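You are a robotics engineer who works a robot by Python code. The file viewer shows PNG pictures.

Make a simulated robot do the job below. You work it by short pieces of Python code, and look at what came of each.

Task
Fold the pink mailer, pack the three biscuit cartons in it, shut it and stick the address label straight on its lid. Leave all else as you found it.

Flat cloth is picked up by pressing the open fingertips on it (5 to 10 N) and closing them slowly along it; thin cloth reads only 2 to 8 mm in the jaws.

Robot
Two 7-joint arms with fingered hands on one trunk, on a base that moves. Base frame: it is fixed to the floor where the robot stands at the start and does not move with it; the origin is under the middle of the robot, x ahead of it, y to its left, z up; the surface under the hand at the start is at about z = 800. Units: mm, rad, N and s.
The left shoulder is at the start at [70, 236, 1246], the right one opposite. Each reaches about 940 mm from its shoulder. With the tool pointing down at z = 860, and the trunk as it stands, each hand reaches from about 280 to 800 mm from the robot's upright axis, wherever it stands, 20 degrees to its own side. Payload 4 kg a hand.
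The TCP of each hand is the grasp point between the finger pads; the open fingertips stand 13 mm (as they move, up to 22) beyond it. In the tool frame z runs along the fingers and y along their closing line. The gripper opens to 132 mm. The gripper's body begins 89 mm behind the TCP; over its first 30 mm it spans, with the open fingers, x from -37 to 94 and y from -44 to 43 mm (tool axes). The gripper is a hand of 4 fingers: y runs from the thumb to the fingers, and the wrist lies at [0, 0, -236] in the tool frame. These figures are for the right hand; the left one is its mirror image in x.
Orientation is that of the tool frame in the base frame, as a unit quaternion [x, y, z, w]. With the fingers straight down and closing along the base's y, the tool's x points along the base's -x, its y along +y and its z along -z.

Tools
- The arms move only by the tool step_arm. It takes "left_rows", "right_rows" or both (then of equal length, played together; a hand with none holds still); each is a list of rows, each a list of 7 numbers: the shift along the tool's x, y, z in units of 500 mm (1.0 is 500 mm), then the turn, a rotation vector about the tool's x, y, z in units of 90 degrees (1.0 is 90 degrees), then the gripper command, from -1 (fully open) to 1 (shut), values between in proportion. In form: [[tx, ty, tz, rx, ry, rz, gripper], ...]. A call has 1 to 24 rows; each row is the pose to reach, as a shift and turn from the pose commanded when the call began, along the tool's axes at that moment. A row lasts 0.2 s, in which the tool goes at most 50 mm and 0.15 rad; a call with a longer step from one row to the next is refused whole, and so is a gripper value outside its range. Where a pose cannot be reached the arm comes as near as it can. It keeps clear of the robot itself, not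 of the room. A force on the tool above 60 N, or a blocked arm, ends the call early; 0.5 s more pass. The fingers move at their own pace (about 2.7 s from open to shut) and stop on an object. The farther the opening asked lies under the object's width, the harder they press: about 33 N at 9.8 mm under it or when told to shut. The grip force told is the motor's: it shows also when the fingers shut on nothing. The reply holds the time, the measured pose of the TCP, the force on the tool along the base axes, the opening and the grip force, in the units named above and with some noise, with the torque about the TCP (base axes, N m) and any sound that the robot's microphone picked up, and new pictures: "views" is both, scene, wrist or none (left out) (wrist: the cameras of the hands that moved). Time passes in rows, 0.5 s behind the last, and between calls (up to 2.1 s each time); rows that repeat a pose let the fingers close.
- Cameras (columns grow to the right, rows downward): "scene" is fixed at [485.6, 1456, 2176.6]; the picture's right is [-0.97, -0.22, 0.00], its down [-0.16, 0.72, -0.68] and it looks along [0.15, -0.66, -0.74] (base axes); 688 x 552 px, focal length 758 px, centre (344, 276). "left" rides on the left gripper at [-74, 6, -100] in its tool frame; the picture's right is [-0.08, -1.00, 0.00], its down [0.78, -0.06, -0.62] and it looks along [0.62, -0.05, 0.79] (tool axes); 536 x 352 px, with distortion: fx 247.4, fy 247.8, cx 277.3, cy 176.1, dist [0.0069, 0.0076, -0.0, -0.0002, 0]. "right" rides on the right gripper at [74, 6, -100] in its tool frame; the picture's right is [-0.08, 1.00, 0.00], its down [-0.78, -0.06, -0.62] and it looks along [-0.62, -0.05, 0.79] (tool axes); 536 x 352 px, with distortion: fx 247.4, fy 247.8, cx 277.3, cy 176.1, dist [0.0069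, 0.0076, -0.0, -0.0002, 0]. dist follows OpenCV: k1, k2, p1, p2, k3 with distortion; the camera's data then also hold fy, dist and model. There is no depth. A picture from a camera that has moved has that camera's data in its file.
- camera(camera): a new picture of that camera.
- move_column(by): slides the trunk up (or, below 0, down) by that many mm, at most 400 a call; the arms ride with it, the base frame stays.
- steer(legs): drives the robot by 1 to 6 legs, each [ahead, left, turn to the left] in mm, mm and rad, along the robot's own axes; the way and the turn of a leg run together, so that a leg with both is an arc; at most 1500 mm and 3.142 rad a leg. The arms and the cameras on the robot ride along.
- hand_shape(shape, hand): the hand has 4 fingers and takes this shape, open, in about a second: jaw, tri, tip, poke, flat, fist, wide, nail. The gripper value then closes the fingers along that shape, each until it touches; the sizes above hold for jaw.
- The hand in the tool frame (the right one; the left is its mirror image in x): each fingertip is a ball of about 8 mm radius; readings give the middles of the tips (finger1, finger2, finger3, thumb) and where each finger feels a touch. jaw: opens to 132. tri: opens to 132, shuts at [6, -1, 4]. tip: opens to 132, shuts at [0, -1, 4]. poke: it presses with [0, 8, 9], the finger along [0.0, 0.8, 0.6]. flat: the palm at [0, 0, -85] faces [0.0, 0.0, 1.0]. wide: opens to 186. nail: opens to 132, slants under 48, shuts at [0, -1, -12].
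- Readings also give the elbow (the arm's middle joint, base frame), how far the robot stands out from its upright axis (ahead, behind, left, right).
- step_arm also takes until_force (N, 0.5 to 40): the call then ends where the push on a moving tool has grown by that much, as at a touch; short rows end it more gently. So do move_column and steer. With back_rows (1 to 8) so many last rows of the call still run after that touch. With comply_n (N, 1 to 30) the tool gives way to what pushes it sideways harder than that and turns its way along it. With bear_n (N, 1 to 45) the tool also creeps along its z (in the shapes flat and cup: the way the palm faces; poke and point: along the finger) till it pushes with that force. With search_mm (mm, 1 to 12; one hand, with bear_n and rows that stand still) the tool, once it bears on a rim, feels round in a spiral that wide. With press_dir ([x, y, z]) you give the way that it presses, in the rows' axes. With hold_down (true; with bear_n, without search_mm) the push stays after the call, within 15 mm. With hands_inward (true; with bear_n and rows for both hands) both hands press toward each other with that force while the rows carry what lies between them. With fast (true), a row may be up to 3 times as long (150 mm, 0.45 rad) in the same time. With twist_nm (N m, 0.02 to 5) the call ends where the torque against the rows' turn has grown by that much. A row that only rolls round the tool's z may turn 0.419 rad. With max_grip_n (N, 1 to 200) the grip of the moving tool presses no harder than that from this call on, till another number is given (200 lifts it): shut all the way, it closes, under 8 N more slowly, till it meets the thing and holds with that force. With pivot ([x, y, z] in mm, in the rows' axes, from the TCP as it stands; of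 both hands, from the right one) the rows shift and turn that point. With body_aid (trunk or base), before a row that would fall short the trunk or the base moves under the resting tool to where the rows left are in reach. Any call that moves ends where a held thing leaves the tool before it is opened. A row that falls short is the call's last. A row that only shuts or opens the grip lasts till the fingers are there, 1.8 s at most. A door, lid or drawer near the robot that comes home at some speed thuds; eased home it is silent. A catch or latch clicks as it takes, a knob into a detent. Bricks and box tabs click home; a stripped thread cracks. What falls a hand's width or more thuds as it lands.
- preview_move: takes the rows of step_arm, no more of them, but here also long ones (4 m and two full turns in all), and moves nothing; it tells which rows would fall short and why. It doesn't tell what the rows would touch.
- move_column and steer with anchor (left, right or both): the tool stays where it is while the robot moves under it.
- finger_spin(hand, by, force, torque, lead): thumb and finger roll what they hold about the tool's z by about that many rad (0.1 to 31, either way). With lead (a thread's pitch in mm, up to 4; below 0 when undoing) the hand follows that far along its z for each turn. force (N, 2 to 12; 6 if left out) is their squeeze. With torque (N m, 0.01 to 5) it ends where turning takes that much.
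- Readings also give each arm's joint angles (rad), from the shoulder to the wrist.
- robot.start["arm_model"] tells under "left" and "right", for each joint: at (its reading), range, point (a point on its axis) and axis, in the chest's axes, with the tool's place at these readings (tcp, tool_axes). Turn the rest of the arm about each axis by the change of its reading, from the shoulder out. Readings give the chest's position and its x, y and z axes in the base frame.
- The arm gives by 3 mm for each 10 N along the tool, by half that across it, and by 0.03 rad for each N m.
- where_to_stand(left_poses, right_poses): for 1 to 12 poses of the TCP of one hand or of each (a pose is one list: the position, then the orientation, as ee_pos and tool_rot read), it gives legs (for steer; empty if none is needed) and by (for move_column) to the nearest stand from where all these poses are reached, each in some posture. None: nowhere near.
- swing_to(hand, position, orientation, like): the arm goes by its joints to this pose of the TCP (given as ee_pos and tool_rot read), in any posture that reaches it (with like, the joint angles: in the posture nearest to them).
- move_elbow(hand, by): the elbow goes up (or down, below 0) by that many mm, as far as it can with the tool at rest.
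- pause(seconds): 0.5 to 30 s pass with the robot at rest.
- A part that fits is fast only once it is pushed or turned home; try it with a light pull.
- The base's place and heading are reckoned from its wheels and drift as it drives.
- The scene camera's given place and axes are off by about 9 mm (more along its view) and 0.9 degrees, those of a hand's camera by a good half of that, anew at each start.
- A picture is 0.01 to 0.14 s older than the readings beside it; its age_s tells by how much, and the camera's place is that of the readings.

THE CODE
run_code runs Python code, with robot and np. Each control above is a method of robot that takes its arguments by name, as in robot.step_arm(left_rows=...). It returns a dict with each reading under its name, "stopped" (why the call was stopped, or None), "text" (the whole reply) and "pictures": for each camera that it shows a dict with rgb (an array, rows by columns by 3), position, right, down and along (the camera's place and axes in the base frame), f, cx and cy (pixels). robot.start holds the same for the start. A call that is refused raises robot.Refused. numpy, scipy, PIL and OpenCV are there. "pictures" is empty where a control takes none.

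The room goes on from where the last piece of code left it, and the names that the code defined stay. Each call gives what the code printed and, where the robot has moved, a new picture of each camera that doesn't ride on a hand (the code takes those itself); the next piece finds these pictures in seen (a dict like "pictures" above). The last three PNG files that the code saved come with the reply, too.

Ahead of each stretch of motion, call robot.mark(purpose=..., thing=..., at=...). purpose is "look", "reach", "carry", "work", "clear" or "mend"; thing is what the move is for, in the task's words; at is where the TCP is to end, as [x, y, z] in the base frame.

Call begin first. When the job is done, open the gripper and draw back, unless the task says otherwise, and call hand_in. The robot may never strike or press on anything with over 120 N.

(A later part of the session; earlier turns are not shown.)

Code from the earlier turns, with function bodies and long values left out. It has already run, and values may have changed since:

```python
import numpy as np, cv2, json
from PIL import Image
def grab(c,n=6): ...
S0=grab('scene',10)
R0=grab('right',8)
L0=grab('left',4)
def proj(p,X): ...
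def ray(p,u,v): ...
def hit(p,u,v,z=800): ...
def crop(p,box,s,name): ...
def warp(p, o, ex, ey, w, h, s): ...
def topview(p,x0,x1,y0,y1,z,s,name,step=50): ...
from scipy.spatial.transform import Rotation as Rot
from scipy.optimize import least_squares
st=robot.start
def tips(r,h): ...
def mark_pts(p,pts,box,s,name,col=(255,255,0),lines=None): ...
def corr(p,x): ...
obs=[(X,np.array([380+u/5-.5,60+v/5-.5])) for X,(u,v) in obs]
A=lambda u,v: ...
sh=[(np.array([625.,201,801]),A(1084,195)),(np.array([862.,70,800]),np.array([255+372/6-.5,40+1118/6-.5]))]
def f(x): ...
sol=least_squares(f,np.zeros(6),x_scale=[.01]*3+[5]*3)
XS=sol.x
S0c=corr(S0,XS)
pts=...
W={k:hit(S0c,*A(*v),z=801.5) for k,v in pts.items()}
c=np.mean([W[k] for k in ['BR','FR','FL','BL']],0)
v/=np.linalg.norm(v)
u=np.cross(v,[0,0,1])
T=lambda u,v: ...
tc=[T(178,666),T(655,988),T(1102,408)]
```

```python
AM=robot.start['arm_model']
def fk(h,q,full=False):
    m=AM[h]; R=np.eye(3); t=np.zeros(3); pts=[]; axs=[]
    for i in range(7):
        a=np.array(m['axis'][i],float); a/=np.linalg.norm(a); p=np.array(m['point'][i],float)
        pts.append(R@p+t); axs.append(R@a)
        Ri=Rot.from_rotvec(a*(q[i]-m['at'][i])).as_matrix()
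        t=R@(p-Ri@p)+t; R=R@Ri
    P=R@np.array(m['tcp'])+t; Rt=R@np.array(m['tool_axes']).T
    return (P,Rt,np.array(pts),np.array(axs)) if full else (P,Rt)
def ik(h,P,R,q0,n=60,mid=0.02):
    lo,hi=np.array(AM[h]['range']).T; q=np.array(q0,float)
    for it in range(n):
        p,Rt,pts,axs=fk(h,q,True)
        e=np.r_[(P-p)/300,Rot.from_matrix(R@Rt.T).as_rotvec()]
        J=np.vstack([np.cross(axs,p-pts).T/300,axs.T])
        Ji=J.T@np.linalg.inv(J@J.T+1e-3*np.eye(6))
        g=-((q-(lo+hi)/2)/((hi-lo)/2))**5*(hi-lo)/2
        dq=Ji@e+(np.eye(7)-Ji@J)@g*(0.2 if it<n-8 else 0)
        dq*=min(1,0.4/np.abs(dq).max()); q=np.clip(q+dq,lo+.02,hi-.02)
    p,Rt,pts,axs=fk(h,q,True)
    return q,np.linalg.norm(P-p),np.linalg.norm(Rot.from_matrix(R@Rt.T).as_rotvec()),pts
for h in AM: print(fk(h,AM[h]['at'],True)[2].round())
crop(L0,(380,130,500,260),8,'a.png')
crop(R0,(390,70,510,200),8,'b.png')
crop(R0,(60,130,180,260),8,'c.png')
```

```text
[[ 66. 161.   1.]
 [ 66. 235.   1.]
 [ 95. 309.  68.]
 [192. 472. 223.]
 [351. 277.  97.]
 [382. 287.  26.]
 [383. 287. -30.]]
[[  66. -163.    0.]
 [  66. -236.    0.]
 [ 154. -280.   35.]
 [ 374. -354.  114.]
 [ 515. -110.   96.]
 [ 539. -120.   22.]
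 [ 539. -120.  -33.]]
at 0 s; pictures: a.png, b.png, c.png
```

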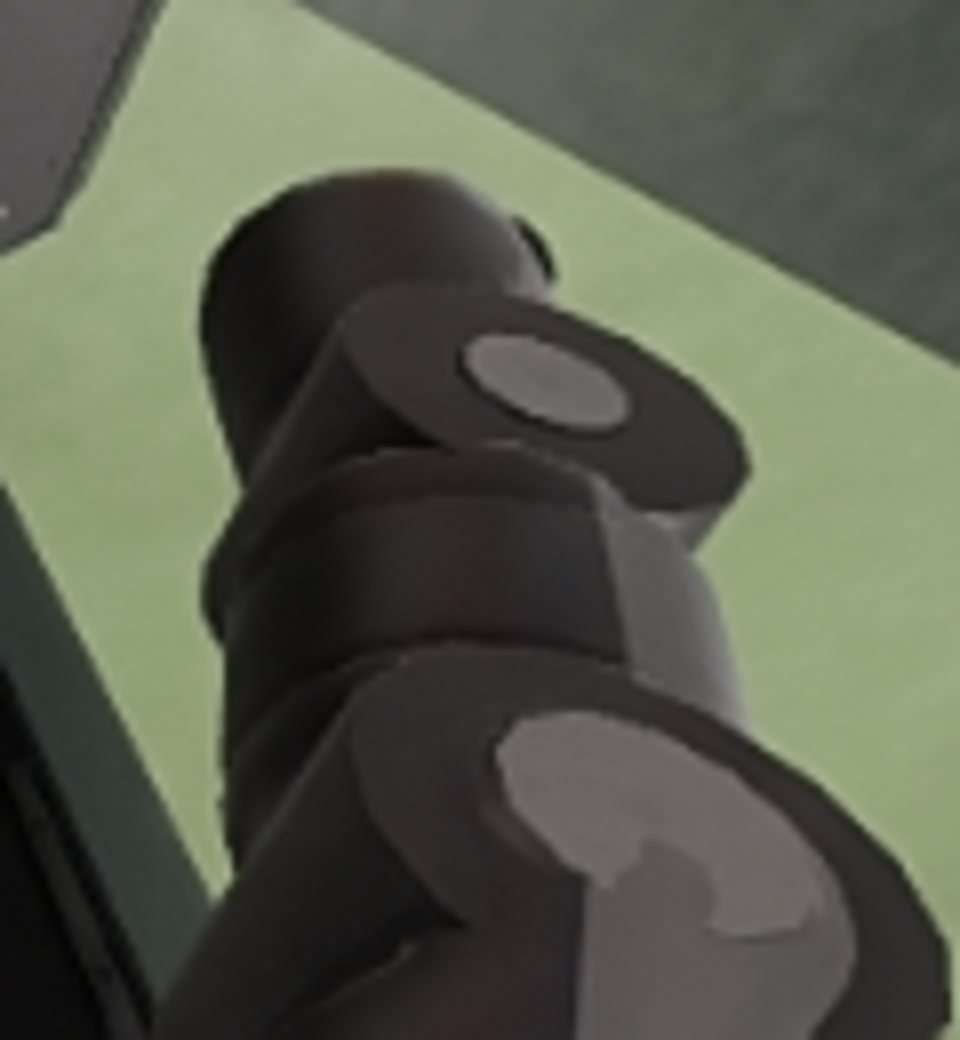

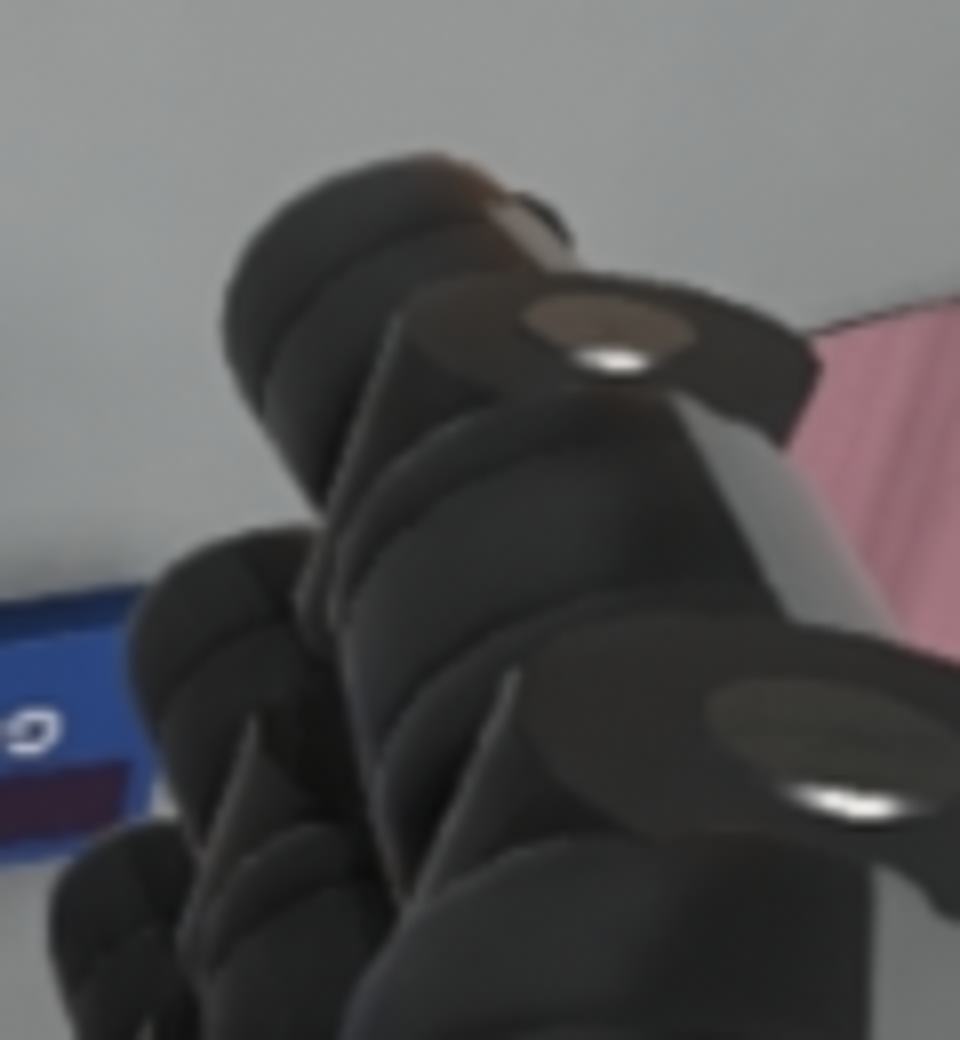

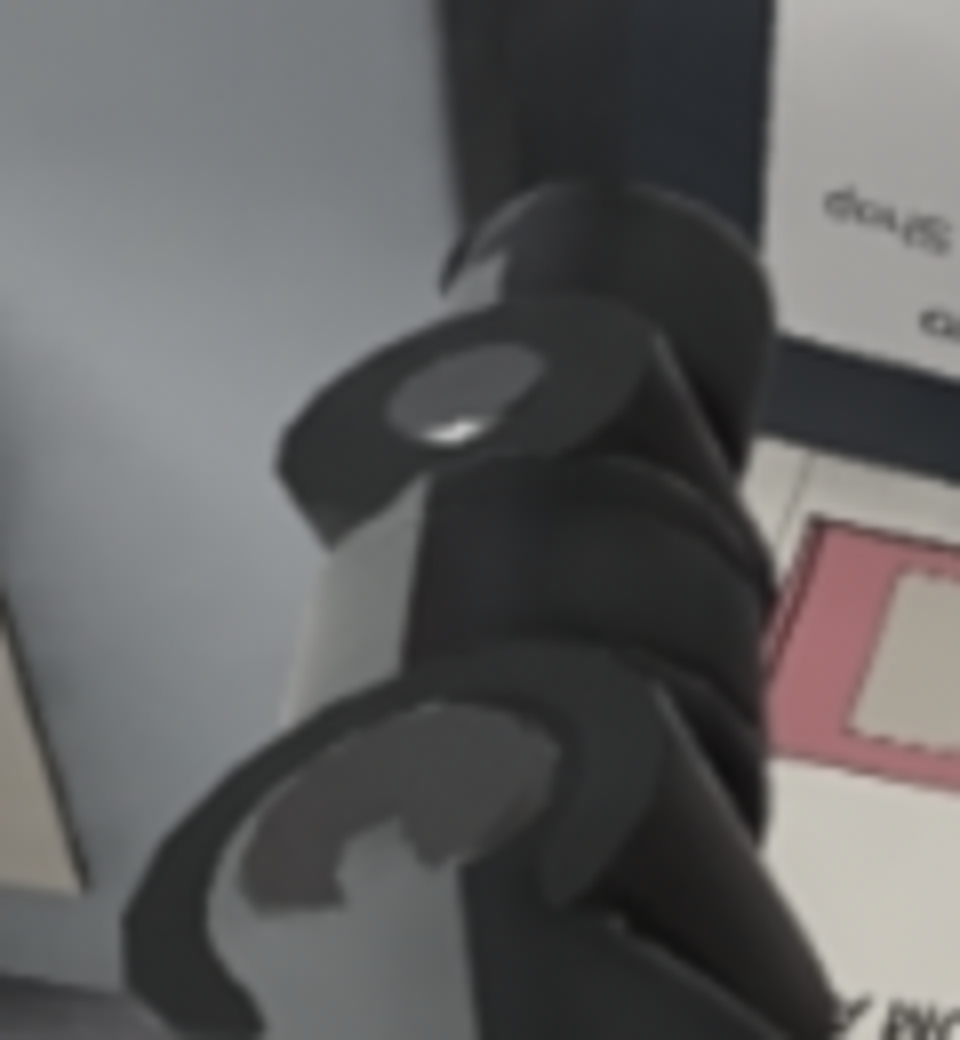

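```python
class Fr:
    def __init__(s,c,ang):
        s.c=np.array(c,float); s.ang=ang
        v=np.array([np.cos(ang),np.sin(ang),0]); u=np.cross(v,[0,0,1]); s.R=np.array([u,v,[0,0,1]]).T
    def P(s,p): return s.c+np.asarray(p,float)@s.R.T
    def inv(s,X): return (np.asarray(X,float)-s.c)@s.R
B=Fr([672.7,407,800],np.radians(10.3))
def ori(z,y):
    z=np.array(z,float); z/=np.linalg.norm(z); y=np.array(y,float); y=y-z*(y@z); y/=np.linalg.norm(y)
    return np.array([np.cross(y,z),y,z]).T
sd=lambda a:np.sin(np.radians(a)); cd=lambda a:np.cos(np.radians(a))
def Rx(a): return Rot.from_rotvec([np.radians(a),0,0]).as_matrix()
def Ry(a): return Rot.from_rotvec([0,np.radians(a),0]).as_matrix()
def Rz(a): return Rot.from_rotvec([0,0,np.radians(a)]).as_matrix()
def chain(h,poses,D,off=0,dz=0,q0=None,show=True):
    C=Fr([0,0,0],0)
    q=np.array(q0 if q0 is not None else AM[h]['at']); out=[]
    for name,p,R in poses:
        P=C.R@(np.array(p,float)-[off,-D,0])+[0,0,800-1246-dz]; Rr=C.R@R
        q,e,er,pts=ik(h,P,Rr,q,n=120)
        el=C.R.T@(pts[3]-[0,0,800-1246-dz])+[off,-D,0]
        if show: print(h,name,q.round(2),round(e),round(np.degrees(er)),'elbow',el.round())
    return q
QR=np.array(AM['right']['at']); QL=np.array([1.946,0.431,1.819,1.644,1.461,0.33,-1.189])
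print(fk('right',QR)[0].round(),fk('right',QR)[1].round(2))
for s3 in [1,-1]:
  for s5 in [1,-1]:
    for s6 in [1,-1]:
      for s7 in [1,-1]:
        q=QR*[1,1,s3,1,s5,s6,s7]; p,R=fk('left',q)
        if abs(p[0]-540)<15 and abs(p[1]-120)<15: print(s3,s5,s6,s7,p.round(),R.round(2).tolist())
```

```text
[ 540. -120. -214.] [[-1.    0.    0.01]
 [ 0.    1.    0.  ]
 [-0.01  0.   -1.  ]]
1 1 1 1 [ 540.  118. -214.] [[1.0, 0.0, 0.01], [0.0, -1.0, 0.0], [0.01, -0.0, -1.0]]
1 1 1 -1 [ 540.  118. -214.] [[-0.72, -0.69, 0.01], [-0.69, 0.72, 0.0], [-0.0, -0.0, -1.0]]
at 0 s; pictures: none, as the robot has not moved
```

```python
def lid_pose(th,r=240,u=-150,yup=-1,tilt=0):
    R=Rx(th)@ori([cd(tilt),0,-sd(tilt)],[0,0,yup]); return [u,79.5+r*cd(th),r*sd(th)],R
for D in [480,560]:
    print('D',D)
    L=[('scoop thumb',[-215,250,50],ori([sd(55),0,-cd(55)],[0,0,1]))]+[('lid%d'%t,*lid_pose(t,170,yup=1,tilt=15)) for t in [20,60,90,120]]
    chain('left',L,D,q0=QR)
    L=[('scoop finger',[-215,250,50],ori([sd(55),0,-cd(55)],[0,0,-1]))]+[('lid%d'%t,*lid_pose(t,170,yup=-1,tilt=15)) for t in [20,60,90,120]]
    chain('left',L,D,q0=QR)
    L=[('down',[-120,0,60],ori([0,0,-1],[1,0,0])),('down hi',[-160,0,170],ori([0,0,-1],[1,0,0])),('front45',[-110,-150,0],ori([0,1,-1],[0,0,-1])),('front45b',[-110,-150,0],ori([.5,.8,-.7],[0,0,-1])),
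       ('side',[-270,-50,0],ori([1,0,-.6],[0,0,-1])),('backear',[-170,100,35],ori([1,0,-.6],[0,-1,0])),('backear2',[-170,100,35],ori([1,0,-.6],[0,1,0]))]
    chain('left',L,D,q0=QR)
    L=[('hold',[30,0,15],ori([0,0,-1],[-1,0,0])),('hold tilt',[30,-30,15],ori([0,.6,-.8],[-1,0,0]))]
    chain('right',L,D,q0=QR)
```

```text
D 480
left scoop thumb [ 1.31  0.44 -2.16  0.45  0.    1.33  1.13] 31 1 elbow [-358. -103.  348.]
left lid20 [ 1.09  0.23 -1.74  0.05  0.    1.54  0.72] 20 0 elbow [-282. -110.  283.]
left lid60 [ 0.91  0.2  -2.14  0.05  1.45  1.01  1.89] 108 33 elbow [-277. -150.  222.]
left lid90 [ 1.28 -0.38  2.02  1.67 -0.32 -1.99  2.76] 160 35 elbow [-132.  -99.  340.]
left lid120 [ 0.87 -0.38  1.65  1.89  0.18 -1.99  1.86] 255 58 elbow [-134. -159.  231.]
left scoop finger [ 1.31  0.44 -2.16  0.45  0.    1.33 -2.01] 31 1 elbow [-358. -103.  348.]
left lid20 [ 1.09  0.23 -1.74  0.05  0.    1.54 -2.42] 20 0 elbow [-282. -110.  282.]
left lid60 [ 0.91  0.2  -2.17  0.05  1.45  0.98 -1.25] 114 34 elbow [-277. -152.  220.]
left lid90 [-1.13 -0.38 -2.55  0.05  1.45  0.21  2.98] 1002 65 elbow [ -89. -711.  335.]
left lid120 [-1.13 -0.38 -2.55  0.05  1.45  0.22  2.98] 927 94 elbow [ -89. -711.  335.]
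left down [ 1.63  0.49 -1.89  1.82 -1.28 -0.02  1.32] 0 0 elbow [-372.  -94.  457.]
left down hi [ 1.94  0.6  -1.94  1.95 -1.31  0.22  1.32] 0 0 elbow [-407. -128.  545.]
left front45 [ 1.46 -0.38 -2.55  2.31 -1.45 -0.73  2.  ] 76 42 elbow [ -89. -103.  386.]
left front45b [ 1.16 -0.38 -2.55  2.47 -1.45 -0.28  2.42] 304 101 elbow [ -89. -134.  298.]
left side [ 0.97  0.43 -2.55  1.28 -1.45 -1.99  1.87] 159 123 elbow [-363. -161.  244.]
left backear [ 1.95 -0.38 -2.55  1.99 -1.45 -1.99  2.98] 415 60 elbow [ -89. -111.  540.]
left backear2 [ 1.    0.76 -1.25  1.09 -1.05  0.69  1.85] 0 0 elbow [-452. -179.  310.]
right hold [ 1.51  0.23 -1.87  1.62 -1.26 -0.07  1.38] 0 0 elbow [288. -70. 417.]
right hold tilt [ 1.49  0.06 -2.11  2.03 -1.43 -0.89  2.11] 0 0 elbow [232. -68. 405.]
D 560
left scoop thumb [ 1.22  0.25 -2.09  0.05  0.    1.51  1.18] 96 4 elbow [-293. -177.  315.]
left lid20 [ 1.13  0.21 -1.74  0.05  0.    1.51  0.77] 86 2 elbow [-276. -183.  295.]
left lid60 [ 1.14  0.58 -1.45  0.73 -0.34  1.14 -0.18] 0 0 elbow [-400. -213.  324.]
left lid90 [ 0.79  0.84 -1.01  1.27 -0.45  0.91 -0.78] 0 0 elbow [-476. -303.  282.]
left lid120 [ 0.55  0.95 -1.    1.47 -0.17  0.99 -1.23] 0 0 elbow [-501. -362.  265.]
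left scoop finger [ 1.22  0.25 -2.09  0.05  0.    1.51 -1.96] 96 4 elbow [-293. -177.  315.]
left lid20 [ 1.13  0.21 -1.74  0.05  0.    1.51 -2.37] 86 2 elbow [-276. -183.  295.]
left lid60 [ 1.1   0.39 -1.84  0.32  0.94  1.26 -2.21] 0 0 elbow [-338. -201.  289.]
left lid90 [-1.13 -0.38 -2.55  0.05  1.45  0.2   2.98] 1075 65 elbow [ -89. -791.  335.]
left lid120 [-1.13 -0.38 -2.55  0.05  1.45  0.21  2.98] 998 95 elbow [ -89. -791.  335.]
left down [ 1.61  0.39 -1.88  1.48 -1.28  0.07  1.09] 0 0 elbow [-339. -161.  451.]
left down hi [ 1.89  0.48 -1.96  1.61 -1.33  0.28  1.1 ] 0 0 elbow [-370. -186.  539.]
left front45 [ 1.6  -0.33 -2.55  2.22 -1.45 -1.    1.35] 51 9 elbow [-106. -171.  430.]
left front45b [ 1.57 -0.2  -2.55  2.29 -1.45 -1.73  1.21] 165 29 elbow [-149. -157.  420.]
left side [ 0.56  0.74 -0.31  0.99 -1.45  0.23  2.98] 68 14 elbow [-461. -328.  239.]
left backear [ 1.09  0.3   0.95  0.05 -0.91 -1.44  2.98] 77 31 elbow [-363. -199.  313.]
left backear2 [ 0.99  0.17  1.17  0.16 -1.01 -1.63  0.41] 0 0 elbow [-323. -205.  273.]
right hold [ 1.49  0.14 -1.84  1.25 -1.28  0.01  1.12] 0 0 elbow [ 256. -148.  410.]
right hold tilt [ 1.26  0.3  -1.75  1.83 -1.32 -0.99  1.48] 0 0 elbow [ 310. -171.  338.]
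at 0 s; pictures: none, as the robot has not moved
```

```python
def rod(a,t):
    K=np.array([[0,-a[2],a[1]],[a[2],0,-a[0]],[-a[1],a[0],0]]); return np.eye(3)+np.sin(t)*K+(1-np.cos(t))*K@K
AMn={h:dict(ax=np.array(AM[h]['axis'])/np.linalg.norm(AM[h]['axis'],axis=1)[:,None],pt=np.array(AM[h]['point']),at=np.array(AM[h]['at']),tcp=np.array(AM[h]['tcp']),T=Rot.from_matrix(np.array(AM[h]['tool_axes']).T).as_matrix(),rg=np.array(AM[h]['range'])) for h in AM}
def fk(h,q,full=False):
    m=AMn[h]; R=np.eye(3); t=np.zeros(3); pts=np.zeros((7,3)); axs=np.zeros((7,3))
    for i in range(7):
        a=m['ax'][i]; p=m['pt'][i]; pts[i]=R@p+t; axs[i]=R@a
        Ri=rod(a,q[i]-m['at'][i]); t=R@(p-Ri@p)+t; R=R@Ri
    P=R@m['tcp']+t; Rt=R@m['T']
    return (P,Rt,pts,axs) if full else (P,Rt)
def ik1(h,P,R,q0,wp=0.01,wm=0.02):
    lo,hi=AMn[h]['rg'].T; q0=np.clip(q0,lo+.03,hi-.03); mid=(lo+hi)/2; hr=(hi-lo)/2
    def f(q):
        p,Rt=fk(h,q); return np.r_[(p-P)/100,3*Rot.from_matrix(Rt@R.T).as_rotvec(),wp*(q-q0),wm*((q-mid)/hr)**3]
    def J(q):
        p,Rt,pts,axs=fk(h,q,True); return np.vstack([np.cross(axs,p-pts).T/100,3*axs.T,wp*np.eye(7),np.diag(wm*3*((q-mid)/hr)**2/hr)])
    q=least_squares(f,q0,J,bounds=(lo+.02,hi-.02),max_nfev=80).x
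    p,Rt,pts,axs=fk(h,q,True)
    return q,np.linalg.norm(P-p),np.linalg.norm(Rot.from_matrix(R@Rt.T).as_rotvec()),pts
def ik(h,P,R,q0,n=0):
    s=ik1(h,P,R,q0)
    if s[1]<2 and s[2]<.02: return s
    for j7 in [0,-2,2]:
        for q in [QR,np.array([.8,.8,-1,1.3,-.3,.9,0])]:
            q=q.copy(); q[6]=j7; t=ik1(h,P,R,q)
            if t[1]+300*t[2]<s[1]+300*s[2]-1: s=t
    return s
for D,dz in [(480,-100),(540,-100)]:
    print('D',D,dz)
    L=[('scoop thumb',[-215,250,50],ori([sd(55),0,-cd(55)],[0,0,1]))]+[('lid%d'%t,*lid_pose(t,170,yup=1,tilt=15)) for t in [20,60,90,120]]
    chain('left',L,D,dz=dz,q0=QR)
    L=[('down',[-120,0,60],ori([0,0,-1],[1,0,0])),('down hi',[-160,0,170],ori([0,0,-1],[1,0,0])),('front45',[-110,-150,0],ori([0,1,-1],[0,0,-1])),('front45b',[-110,-150,0],ori([.5,.8,-.7],[0,0,-1])),
       ('side',[-270,-50,0],ori([1,0,-.6],[0,0,-1])),('backear',[-170,100,35],ori([1,0,-.6],[0,-1,0])),('backear2',[-170,100,35],ori([1,0,-.6],[0,1,0]))]
    chain('left',L,D,dz=dz,q0=QR)
    L=[('hold',[30,0,15],ori([0,0,-1],[-1,0,0])),('hold tilt',[30,-30,15],ori([0,.6,-.8],[-1,0,0]))]
    chain('right',L,D,dz=dz,q0=QR)
```

```text
D 480 -100
left scoop thumb [ 1.45  0.39 -2.18  0.36 -0.16  1.46  1.1 ] 0 0 elbow [-343.  -88.  291.]
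left lid20 [ 1.29  0.54 -1.79  0.66 -0.04  1.29  0.82] 0 0 elbow [-386. -113.  255.]
left lid60 [ 1.31  0.99 -1.64  1.45 -0.03  0.86  0.19] 0 0 elbow [-508. -205.  289.]
left lid90 [ 1.11  1.21 -1.51  1.8   0.11  0.74 -0.32] 0 0 elbow [-549. -278.  282.]
left lid120 [ 0.85  1.31 -1.47  1.95  0.31  0.8  -0.91] 0 0 elbow [-563. -323.  271.]
left down [ 2.01  0.46 -2.06  1.93 -1.16  0.27  1.43] 0 0 elbow [-364. -115.  471.]
left down hi [ 2.32  0.53 -2.14  1.96 -1.19  0.53  1.35] 0 0 elbow [-388. -173.  547.]
left front45 [-0.11  0.33 -0.7   2.49 -1.45 -1.98 -1.01] 32 3 elbow [-328. -425.   11.]
left front45b [ 1.42  0.3  -2.55  2.49 -1.45 -1.88  0.42] 40 3 elbow [-321.  -84.  273.]
left side [ 1.37  1.37 -1.85  1.76 -0.64  0.82 -2.59] 0 0 elbow [-569. -319.  319.]
left backear [ 1.27  0.93 -1.49  1.39 -0.85  0.77 -0.95] 0 0 elbow [-494. -191.  281.]
left backear2 [ 1.16  0.9  -1.29  1.35 -1.01  0.71  2.1 ] 0 0 elbow [-488. -191.  260.]
right hold [ 1.87  0.21 -2.02  1.77 -1.13  0.22  1.54] 0 0 elbow [282. -80. 437.]
right hold tilt [ 1.98 -0.07 -2.19  2.25 -1.23 -0.55  2.3 ] 0 0 elbow [186. -91. 468.]
D 540 -100
left scoop thumb [ 1.4   0.31 -2.18  0.18 -0.    1.46  1.26] 33 5 elbow [-315. -143.  273.]
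left lid20 [ 1.26  0.28 -1.78  0.18  0.    1.45  0.88] 22 3 elbow [-302. -150.  238.]
left lid60 [ 1.35  0.81 -1.7   1.15  0.06  0.98  0.28] 0 0 elbow [-466. -220.  287.]
left lid90 [ 1.2   1.07 -1.57  1.57  0.14  0.82 -0.25] 0 0 elbow [-524. -292.  277.]
left lid120 [ 0.96  1.18 -1.5   1.76  0.31  0.84 -0.82] 0 0 elbow [-545. -342.  257.]
left down [ 1.97  0.38 -2.09  1.69 -1.17  0.33  1.27] 0 0 elbow [-340. -163.  464.]
left down hi [ 2.26  0.43 -2.19  1.71 -1.19  0.58  1.2 ] 0 0 elbow [-356. -212.  542.]
left front45 [-0.11  0.21 -0.41  2.49 -1.45 -1.77 -1.28] 9 1 elbow [-296. -484.    3.]
left front45b [-0.4  -0.31  0.4   2.49 -1.45 -0.86 -2.61] 14 1 elbow [-142. -578.   27.]
left side [ 0.79  1.13 -0.95  1.46 -1.19  0.72 -2.87] 0 0 elbow [-538. -339.  240.]
left backear [ 1.3   0.69 -1.43  0.97 -1.1   0.84 -1.2 ] 0 0 elbow [-433. -196.  275.]
left backear2 [ 1.3   0.69 -1.44  0.97 -1.1   0.85  1.95] 0 0 elbow [-433. -196.  276.]
right hold [ 1.84  0.16 -2.05  1.53 -1.15  0.29  1.37] 0 0 elbow [ 263. -136.  427.]
right hold tilt [ 1.9   0.08 -2.15  2.09 -1.18 -0.56  1.99] 0 0 elbow [ 239. -139.  444.]
at 0 s; pictures: none, as the robot has not moved
```

```python
def tool_hit(p,r,h,u,v,x):
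    R=Rot.from_quat(r[h+'_tool_rot']).as_matrix(); o=R.T@(p['position']-np.array(r[h+'_ee_pos'])); d=R.T@ray(p,u,v)
    return (o+d*(x-o[0])/d[0]).round(1)
for nm,(u,v),x in [('ballc',(372,330),0),('nail',(538,245),0),('nail a',(520,218),0),('nail b',(552,275),0),('dip',(545,380),-9),('pip',(660,810),-10)]:
    print('L thumb',nm,tool_hit(L0,st,'left',380+u/8-.5,130+v/8-.5,x))
for nm,(u,v),x in [('ballc',(390,315),23),('nail',(548,215),23),('dip',(610,330),32),('pip',(830,740),33)]:
    print('R f1',nm,tool_hit(R0,st,'right',390+u/8-.5,70+v/8-.5,x))
```

```text
L thumb ballc [  0.  -80.3   7.3]
L thumb nail [  0.  -98.5  19.4]
L thumb nail a [  0.  -99.1  23. ]
L thumb nail b [  0.  -97.4  15.5]
L thumb dip [ -9.  -78.   -9.8]
L thumb pip [-10.  -64.1 -42.8]
R f1 ballc [23.  77.2  9. ]
R f1 nail [23.  92.8 21.3]
R f1 dip [ 32.   73.3 -13.2]
R f1 pip [ 33.   60.7 -46.6]
at 0 s; pictures: none, as the robot has not moved
```

```python
def fw_pose(th,roll=None,gap=132,r=62,u=-105,yaw=25,tilt=8):
    roll=th if roll is None else roll
    R=Rx(-roll)@ori([cd(yaw)*cd(tilt),sd(yaw)*cd(tilt),-sd(tilt)],[0,0,1])
    tip=np.array([u,-79.5,0])+Rx(-th)@np.array([0,-r,-9.])
    return tip-R@np.array([0,-(gap/2+10),4]),R
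for D,dz in [(490,0),(490,-100)]:
    print('D',D,dz)
    L=[('fw%d'%t,*fw_pose(t,min(t,90),gap=60)) for t in [0,30,60,90,120]]
    R=ori([.6,.55,-.57],[0,0,1]); L+=[('scoop',np.array([-168,185,9])-R@[0,-76,4],R)]
    chain('left',L,D,dz=dz,q0=np.array([.8,1,-1,1.5,-.3,.9,0]))
    R=ori([-sd(55),0,-cd(55)],[0,0,1])
    L=[('hold',[45,5,15],ori([0,0,-1],[-1,0,0])),('scoopR',np.array([285,0,9])-R@[0,-76,4],R),('earsR',[150,0,40],ori([-.8,0,-.6],[0,1,0])),('earsR',[150,0,40],ori([-.8,0,-.6],[0,-1,0]))]
    chain('right',L,D,dz=dz,q0=QR)
```

```text
D 490 0
left fw0 [ 0.06  1.18 -1.16  2.01  0.2   0.45  0.57] 0 0 elbow [-544. -402.  288.]
left fw30 [ 0.21  1.25 -1.05  2.12 -0.14  0.28  1.16] 0 0 elbow [-556. -380.  319.]
left fw60 [ 0.45  1.15 -0.97  2.   -0.59  0.36  1.72] 0 0 elbow [-541. -335.  305.]
left fw90 [ 0.76  0.96 -1.13  1.66 -0.9   0.61  2.07] 0 0 elbow [-502. -261.  294.]
left fw120 [ 0.87  0.9  -1.24  1.54 -0.89  0.67  2.06] 0 0 elbow [-488. -234.  301.]
left scoop [ 1.01  0.82 -1.31  1.47 -0.46  0.    1.14] 0 0 elbow [-467. -199.  317.]
right hold [ 1.62  0.22 -2.03  1.61 -1.12  0.03  1.38] 0 0 elbow [286. -79. 450.]
right scoopR [ 1.27  1.18 -1.71  1.6  -0.71  0.74  0.56] 0 0 elbow [ 545. -271.  394.]
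right earsR [ 0.96  1.02 -1.35  1.66 -0.79  0.46  2.16] 0 0 elbow [ 516. -250.  333.]
right earsR [ 1.15  1.03 -1.63  1.68 -0.62  0.51 -0.9 ] 0 0 elbow [ 519. -238.  361.]
D 490 -100
left fw0 [ 0.22  1.39 -1.25  2.29  0.26  0.32  0.68] 0 0 elbow [-571. -395.  261.]
left fw30 [ 0.39  1.44 -1.07  2.36 -0.13  0.22  1.38] 0 0 elbow [-576. -383.  287.]
left fw60 [ 0.62  1.28 -0.95  2.2  -0.59  0.37  1.97] 0 0 elbow [-561. -338.  258.]
left fw90 [ 0.87  1.06 -1.06  1.87 -0.91  0.63  2.31] 0 0 elbow [-525. -267.  236.]
left fw120 [ 0.98  1.   -1.16  1.74 -0.92  0.67  2.28] 0 0 elbow [-512. -242.  240.]
left scoop [ 1.18  0.89 -1.28  1.61 -0.62 -0.03  1.29] 0 0 elbow [-485. -196.  263.]
right hold [ 1.87  0.24 -2.04  1.74 -1.14  0.22  1.48] 0 0 elbow [292. -92. 435.]
right scoopR [ 1.53  1.27 -1.75  1.75 -0.81  0.78  0.69] 0 0 elbow [ 559. -292.  335.]
right earsR [ 1.2   1.12 -1.42  1.84 -0.82  0.51  2.37] 0 0 elbow [ 536. -257.  287.]
right earsR [ 1.33  1.13 -1.59  1.85 -0.73  0.53 -0.74] 0 0 elbow [ 538. -253.  304.]
at 0 s; pictures: none, as the robot has not moved
```

```python
LOG=[]
def show(r,hands=('left','right')):
    print('t',r['clock'],'stopped:',r['stopped'])
    for h in hands:
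        p=np.array(r[h+'_ee_pos']); R=Rot.from_quat(r[h+'_tool_rot']).as_matrix()
        print(' ',h,'B',B.inv(p).round(1),'F',(np.array(r[h+'_contact_force'])@B.R).round(1),'gap',r[h+'_finger_gap'],'gf',r[h+'_finger_force'],'q',np.round(r[h+'_joint angles'],2))
    extra=[l for l in r['text'].split('\n') if not any(l.startswith(k) for k in ['clock','left_ee','right_ee','left_tool','right_tool','left_contact_force','right_contact_force','left_moment','right_moment','left_finger','right_finger','left_shape','right_shape','left_joint','right_joint','left_elbow','right_elbow','trunk','robot x','stands','chest'])]
    print('  ',' | '.join(extra))
def leg_to(r,x,y,hd):
    x0,y0,h0=r['robot x, y, heading']; t=hd-h0
    d=np.array([[np.cos(h0),np.sin(h0)],[-np.sin(h0),np.cos(h0)]])@[x-x0,y-y0]
    V=np.array([[np.sin(t),-(1-np.cos(t))],[1-np.cos(t),np.sin(t)]])/t if abs(t)>1e-4 else np.eye(2)
    a=np.linalg.solve(V,d); return [float(a[0]),float(a[1]),float(t)]
s=B.P([0,-490,0]); lg=leg_to(st,s[0],s[1],B.ang); print(s,lg)
robot.mark(purpose='reach',thing='pink mailer',at=[750,300,1028])
r=robot.steer(legs=[lg]); print(r['text'])
S1=grab('scene',8); R1=grab('right',4); L1=grab('left',4); r1=r
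crop(R1,(0,0,536,352),2,'a.png'); crop(L1,(0,0,536,352),2,'b.png')
```

```text
[190.59633141 319.38691459 800.        ] [217.57719233575378, 298.58797471925794, 0.18076891295541594]
clock: 3.0
left_ee_pos: [521.8, 665.5, 1031.8]
left_tool_rot: [-0.088, 0.996, -0.001, -0.001]
left_contact_force: [-0.2, 0.2, -0.2]
left_moment: [0.03, -0.01, 0.0]
left_finger_gap: 132.0
left_finger_force: 0.1
left_shape: jaw
left_fingertips: [[-23.0, 74.2, 5.5], [0.2, 73.9, 4.3], [22.9, 73.2, 5.5], [-0.7, -76.2, 4.2]]
left_joint angles: [-0.408, 2.347, 0.468, 2.356, -0.991, 0.424, -1.881]
left_elbow: [298.8, 811.4, 1464.9]
right_ee_pos: [744.6, 291.4, 1027.7]
right_tool_rot: [-0.087, 0.996, -0.001, -0.001]
right_contact_force: [0.8, -0.4, -0.4]
right_moment: [-0.02, 0.01, -0.01]
right_finger_gap: 132.1
right_finger_force: 0.1
right_shape: jaw
right_fingertips: [[22.6, 73.7, 4.8], [-0.3, 74.2, 5.0], [-22.7, 73.7, 4.8], [-0.3, -75.2, 4.1]]
right_joint angles: [1.946, 0.429, -1.819, 1.642, -1.463, 0.33, 1.19]
right_elbow: [621.1, 29.0, 1358.1]
trunk travel left (down, up): [-725.0, 215.0]
robot x, y, heading: [188.9, 311.9, 0.176]
stands out: [597.0, 288.0, 555.0, 425.0]
chest position: [190.4, 313.1, 1245.3]
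chest axes: [[0.9847, 0.1745, -0.0034], [-0.1745, 0.9847, -0.0008], [0.0032, 0.0014, 1.0]]
at 3 s; pictures: scene, a.png, b.png
```

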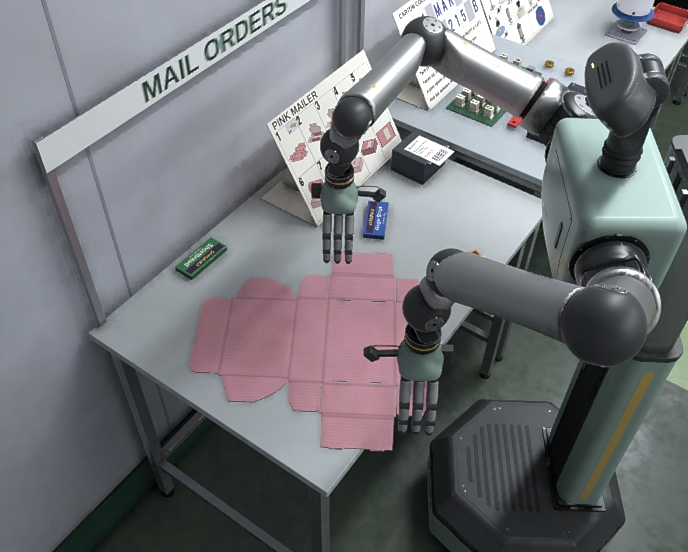

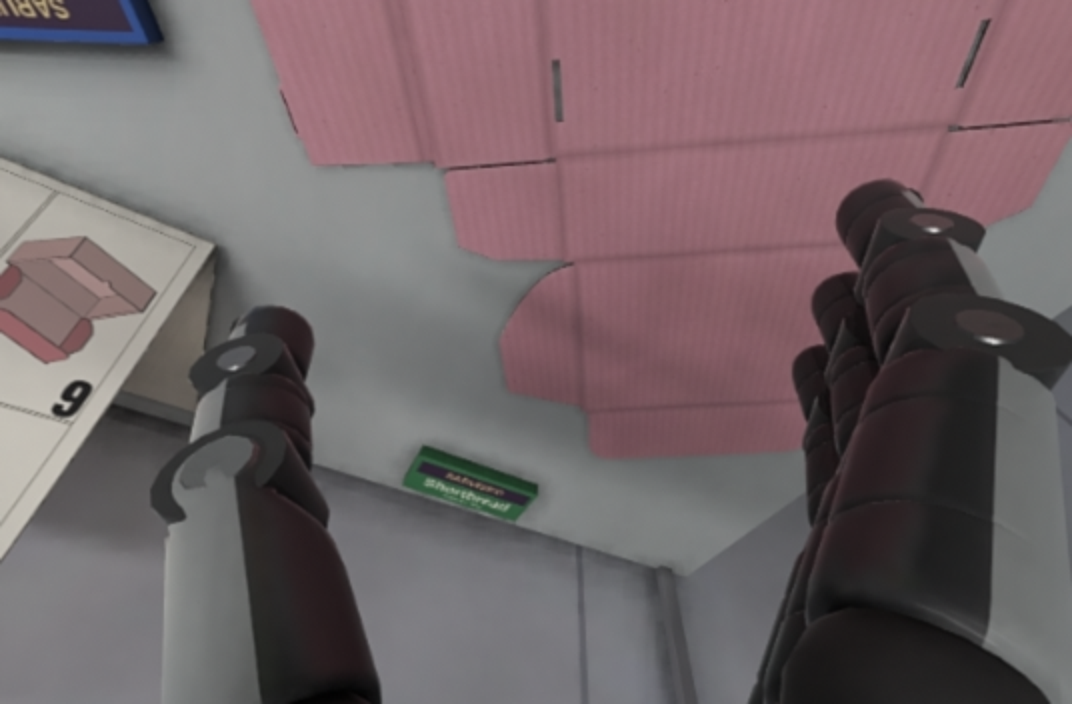

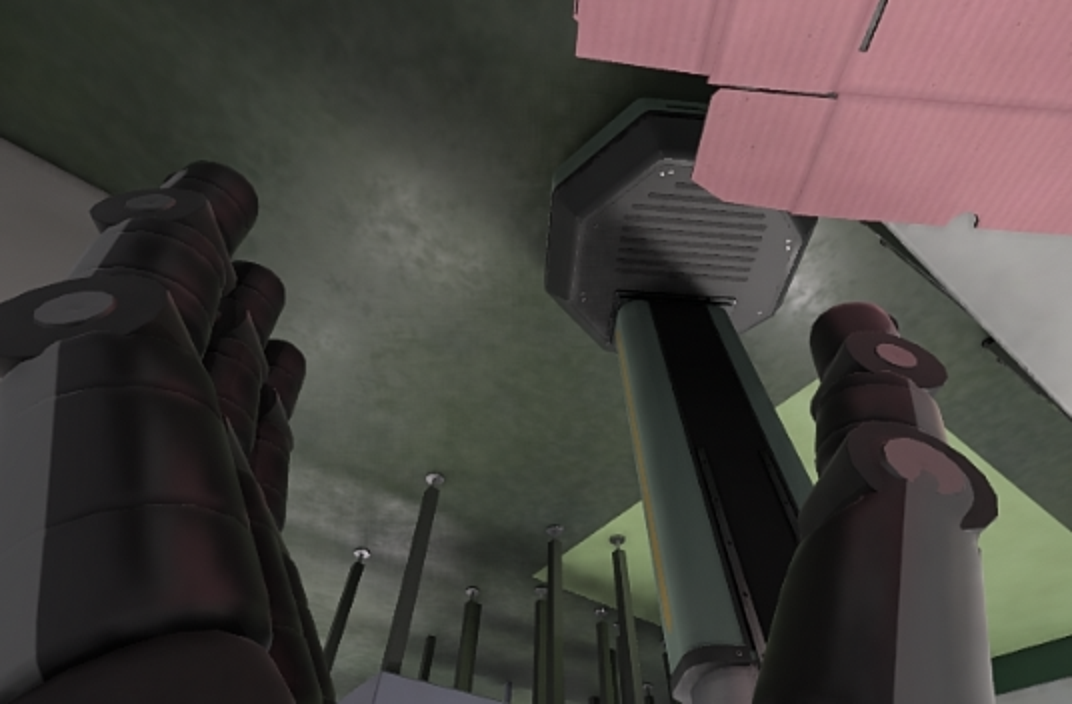

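```python
def bview(p,u0,u1,v0,v1,w,s,name,F=None,step=20):
    F=F or B
    im=warp(p,F.P([u0,v1,w]),F.R[:,0],-F.R[:,1],u1-u0,v1-v0,s).copy()
    for v in range(int(np.ceil(v0/step)*step),int(v1)+1,step):
        cv2.putText(im,str(v),(2,int((v1-v)*s)+4),0,0.4,(255,255,0),1)
        for u in range(int(np.ceil(u0/step)*step),int(u1)+1,step):
            cv2.circle(im,(int(round((u-u0)*s)),int(round((v1-v)*s))),1,(0,0,255),-1)
    for u in range(int(np.ceil(u0/step)*step),int(u1)+1,step):
        cv2.putText(im,str(u),(int((u-u0)*s)-12,12),0,0.35,(255,255,0),1)
    Image.fromarray(im).save(name); return im
bview(R1,-210,300,-10,400,2,2.6,'a.png')
bview(L1,-300,120,-200,-10,2,3.2,'b.png')
mark_pts(corr(S1,XS),list(tips(r1,'left')[:3])+list(tips(r1,'right')[:3]),(300,200,460,450),5,'c.png')
```

```text
at 3 s; pictures: a.png, b.png, c.png
```

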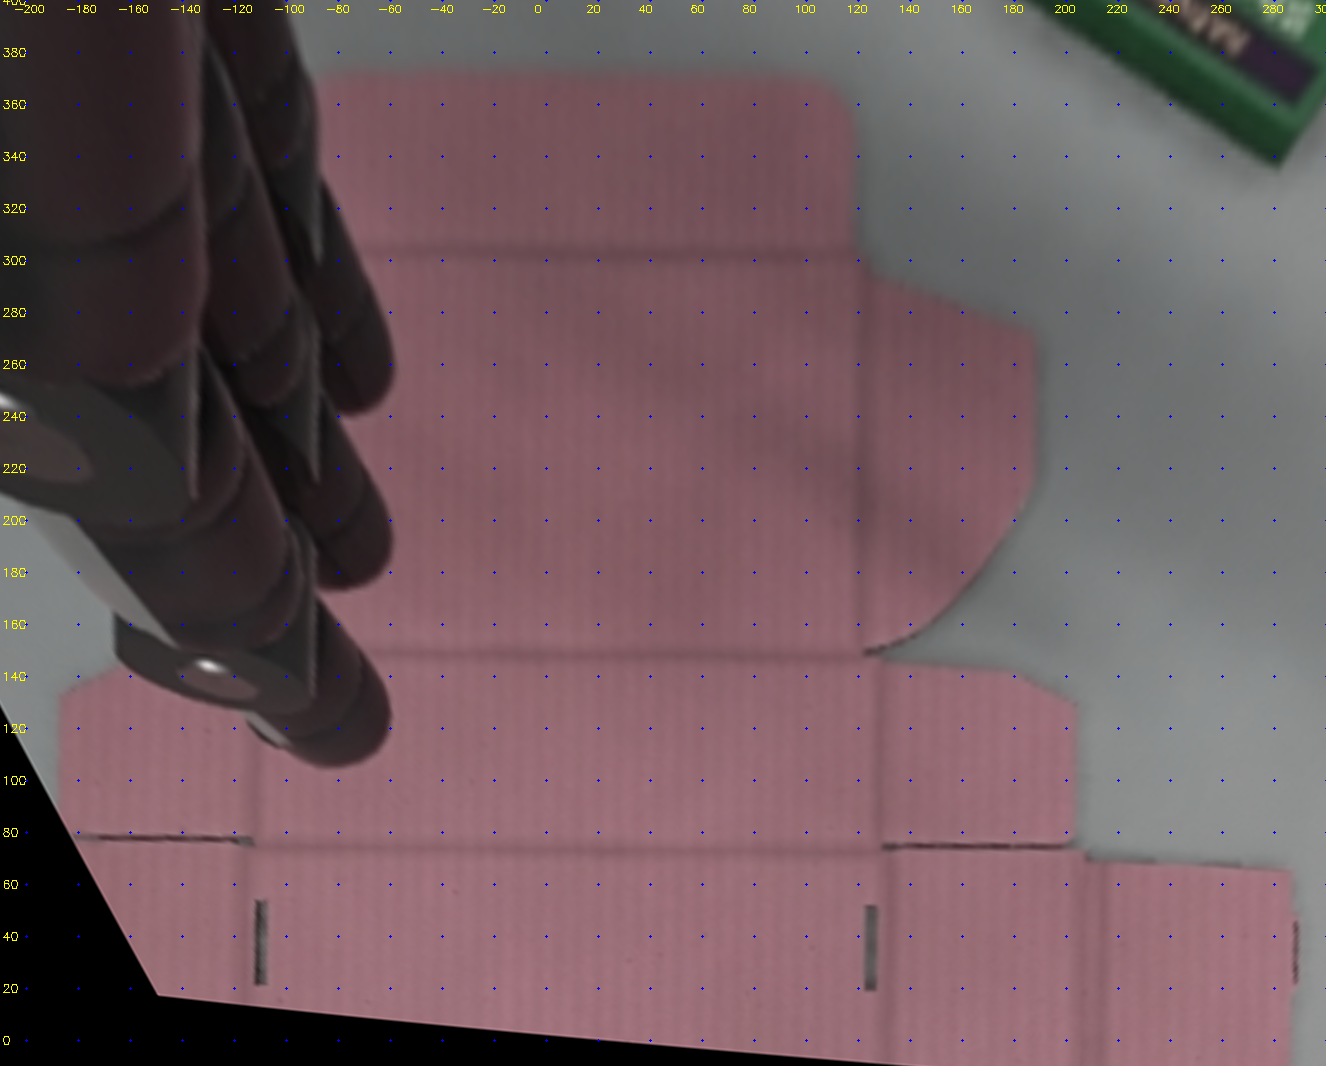

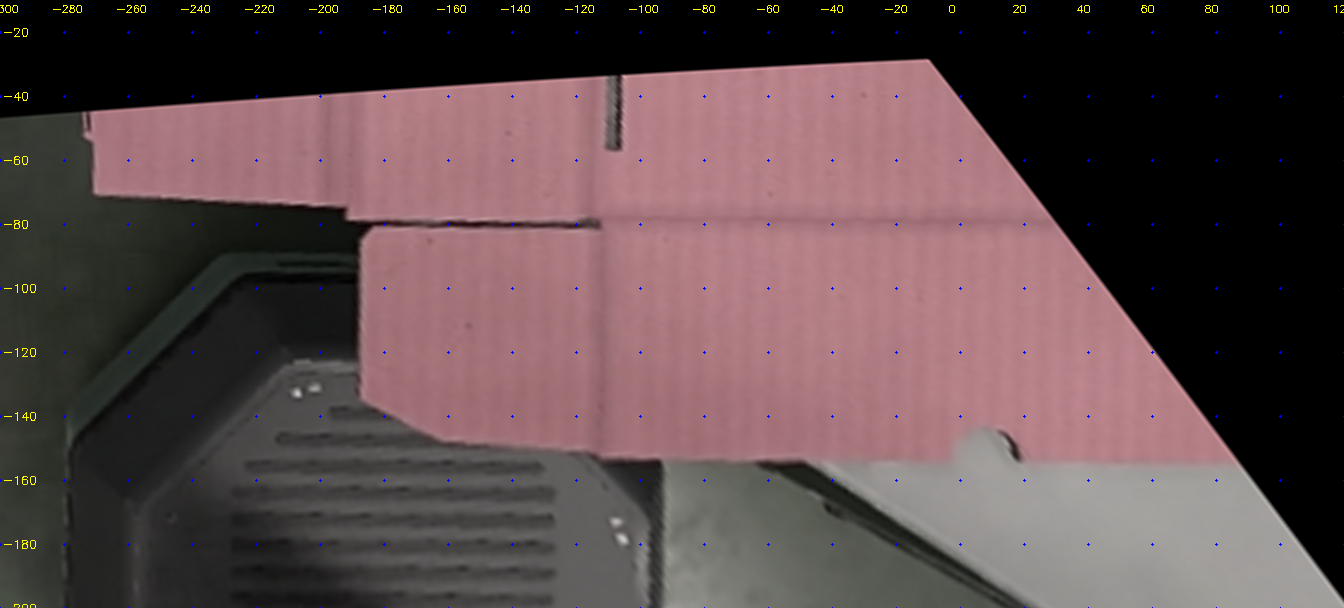

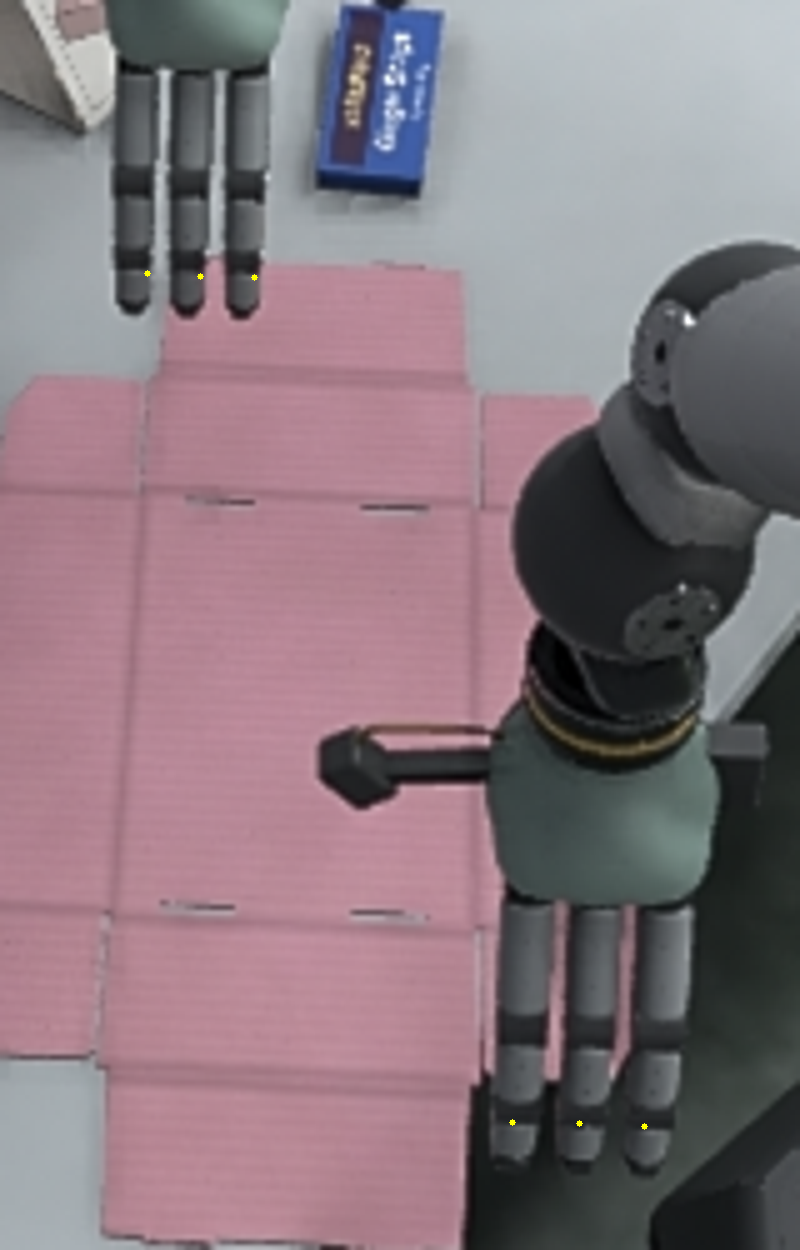

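```python
def hpose(r,h): return np.array(r[h+'_ee_pos'],float),Rot.from_quat(r[h+'_tool_rot']).as_matrix()
def hcorr(p,x):
    # correction given in the camera's own axes
    q=dict(p); C=np.array([p['right'],p['down'],p['along']]).T; C=Rot.from_matrix(C).as_matrix(); C2=C@Rot.from_rotvec(x[:3]).as_matrix()
    q['right'],q['down'],q['along']=C2.T; q['position']=p['position']+C@x[3:6]; return q
B0=B
ra=lambda x,y:proj(R1,B0.P([x/2.6-210,400-y/2.6,2])); la=lambda x,y:proj(L1,B0.P([x/3.2-300,-10-y/3.2,2]))
# name, su, sv, camera, pixel
FO=[('slot_o',1,1,'R',ra(871,905)),('slot_i',1,1,'R',ra(870,990)),('slot_o',-1,1,'R',ra(261,901)),('slot_i',-1,1,'R',ra(261,984)),
('ear0',1,1,'R',ra(881,853)),('ear0',-1,1,'R',ra(256,846)),('wing0',1,1,'R',ra(861,657)),('tuck0',1,1,'R',ra(860,254)),
('ear1',1,1,'R',ra(1077,703)),('ear2',1,1,'R',ra(1015,672)),('ear1',-1,1,'R',ra(61,695)),('in',1,1,'R',ra(1291,872)),('out',1,1,'R',ra(1086,849)),
('w1',1,1,'R',ra(1036,331)),('w2',1,1,'R',ra(1035,478)),
('slot_o',-1,-1,'L',la(614,150)),('ear0',-1,-1,'L',la(599,219)),('ear1',-1,-1,'L',la(361,402)),('ear2',-1,-1,'L',la(440,440)),('wtop',-1,-1,'L',la(598,457)),('in',-1,-1,'L',la(94,194)),('out',-1,-1,'L',la(346,219))]
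FO+=[(n,a,b,'S',A(*uv)) for n,a,b,uv in [('slot_o',1,1,(787,298)),('slot_i',1,1,(854,302)),('slot_i',1,-1,(960,307)),('slot_o',1,-1,(1028,309)),('slot_o',-1,1,(761,704)),('slot_i',-1,1,(835,708)),('slot_i',-1,-1,(951,712)),('slot_o',-1,-1,(1027,717)),
('ear0',1,1,(745,292)),('ear0',1,-1,(1077,308)),('ear0',-1,-1,(1076,727)),('ear0',-1,1,(712,710)),('wtop',1,-1,(1227,315)),('wtop',-1,-1,(1247,735)),('wtop',-1,1,(545,703)),('wtop',1,1,(587,290)),
('in',1,1,(773,60)),('in',1,-1,(1060,70)),('in',-1,1,(702,1034)),('in',-1,-1,(1063,1050)),('out',1,-1,(1073,188)),('out',-1,1,(697,866)),('out',-1,-1,(1080,884)),
('ear1',1,-1,(1188,197)),('ear1',-1,-1,(1214,881)),('ear1',-1,1,(567,853)),('ear1',1,1,(635,176)),('w1',1,1,(342,190)),('w2',1,1,(450,191)),('w1',-1,1,(240,805)),('w2',-1,1,(370,811)),('tuck0',1,1,(262,292)),('tuck0',-1,1,(193,670))]]
M0=dict(slot_o=(117,57),slot_i=(117,25),ear0=(120,80),wing0=(113,154),tuck0=(113,309),ear1=(196,136),ear2=(172,150),wtop=(120,154),w1=(180,278),w2=(180,222),out=(199,80)); M0['in']=(279,73)
names=list(M0)
TS=[(tips(r1,'right')[2],(133,294)),(tips(r1,'right')[1],(187,296)),(tips(r1,'right')[0],(241,298)),(tips(r1,'left')[0],(513,1148)),(tips(r1,'left')[1],(582,1151)),(tips(r1,'left')[2],(646,1153))]
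TS=[(X,np.array([300+a/5-.5,200+b/5-.5])) for X,(a,b) in TS]
TH=[('R',R0,tips(st,'right')[0],np.array([390+388/8-.5,70+312/8-.5])),('R',R0,tips(st,'right')[3],np.array([60+622/8-.5,130+335/8-.5])),('L',L0,tips(st,'left')[3],np.array([380+368/8-.5,130+330/8-.5])),('L',L0,tips(st,'left')[0],np.array([213/2-.5,205/2-.5]))]
def unpack(x): return x[:6],x[6:12],x[12:18],Fr([x[18],x[19],x[20]],x[21]),{n:x[22+2*i:24+2*i] for i,n in enumerate(names)}
def f(x):
    xs,xr,xl,F,M=unpack(x); C=dict(S=corr(S0,xs),R=hcorr(R1,xr),L=hcorr(L1,xl)); r=[]
    for n,a,b,c,uv in FO: r.append((proj(C[c],F.P([a*M[n][0],b*M[n][1],2]))-uv)/0.6)
    for X,uv in TS: r.append((proj(C['S'],X)-uv)/0.5)
    for c,p,X,uv in TH: r.append((proj(hcorr(p,xr if c=='R' else xl),X)-uv)/2.0)
    r+=[xs[:3]/0.012,xs[3:]/10,xr[:3]/0.006,xr[3:]/3,xl[:3]/0.006,xl[3:]/3,[(x[20]-800)/5]]
    return np.concatenate(r)
x0=np.r_[XS,np.zeros(12),B0.c,B0.ang,np.array([M0[n] for n in names]).ravel()]
sol=least_squares(f,x0,x_scale='jac'); XS1,XR,XL,B,M=unpack(sol.x)
print(np.sqrt(np.mean(sol.fun**2)),XS1.round(4),XR.round(4),XL.round(4),B.c,np.degrees(B.ang)); print({k:v.round(1) for k,v in M.items()})
print(np.sqrt(np.diag(np.linalg.inv(sol.jac.T@sol.jac)))[18:22])
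Sc=corr(S0,XS1); T=lambda u,v:hit(Sc,u/2-.5,v/2-.5,B.c[2]); TC=[T(178,666),T(655,988),T(1102,408)]; print([B.inv(t).round() for t in TC])
```

```text
0.5407503679827593 [ 2.50000e-03  1.25000e-02 -1.17000e-02  1.18120e+01 -1.37673e+01
  1.97290e+00] [ 5.0000e-04  1.0000e-03 -1.7000e-03 -4.9030e-01  2.0261e+00  1.3310e+00] [-3.0000e-03  5.1000e-03  1.4000e-03  3.6340e-01  1.5415e+00  4.1766e+00] [670.45286557 397.54086329 802.17318873] 9.882542629366275
{'slot_o': array([116.5,  57.8]), 'slot_i': array([116.3,  25.8]), 'ear0': array([119.8,  79. ]), 'wing0': array([111.5, 153.1]), 'tuck0': array([109.5, 307.4]), 'ear1': array([194.1, 136.1]), 'ear2': array([169.8, 147.8]), 'wtop': array([119.7, 152.8]), 'w1': array([177.1, 277.7]), 'w2': array([177.6, 222.7]), 'out': array([198.5,  80.2]), 'in': array([276.9,  72.8])}
[0.66135121 0.84538864 1.26105916 0.00195231]
[array([ -9., 621.,  -0.]), array([-379.,   54.,   -0.]), array([ 489., -503.,   -0.])]
at 3 s; pictures: none, as the robot has not moved
```

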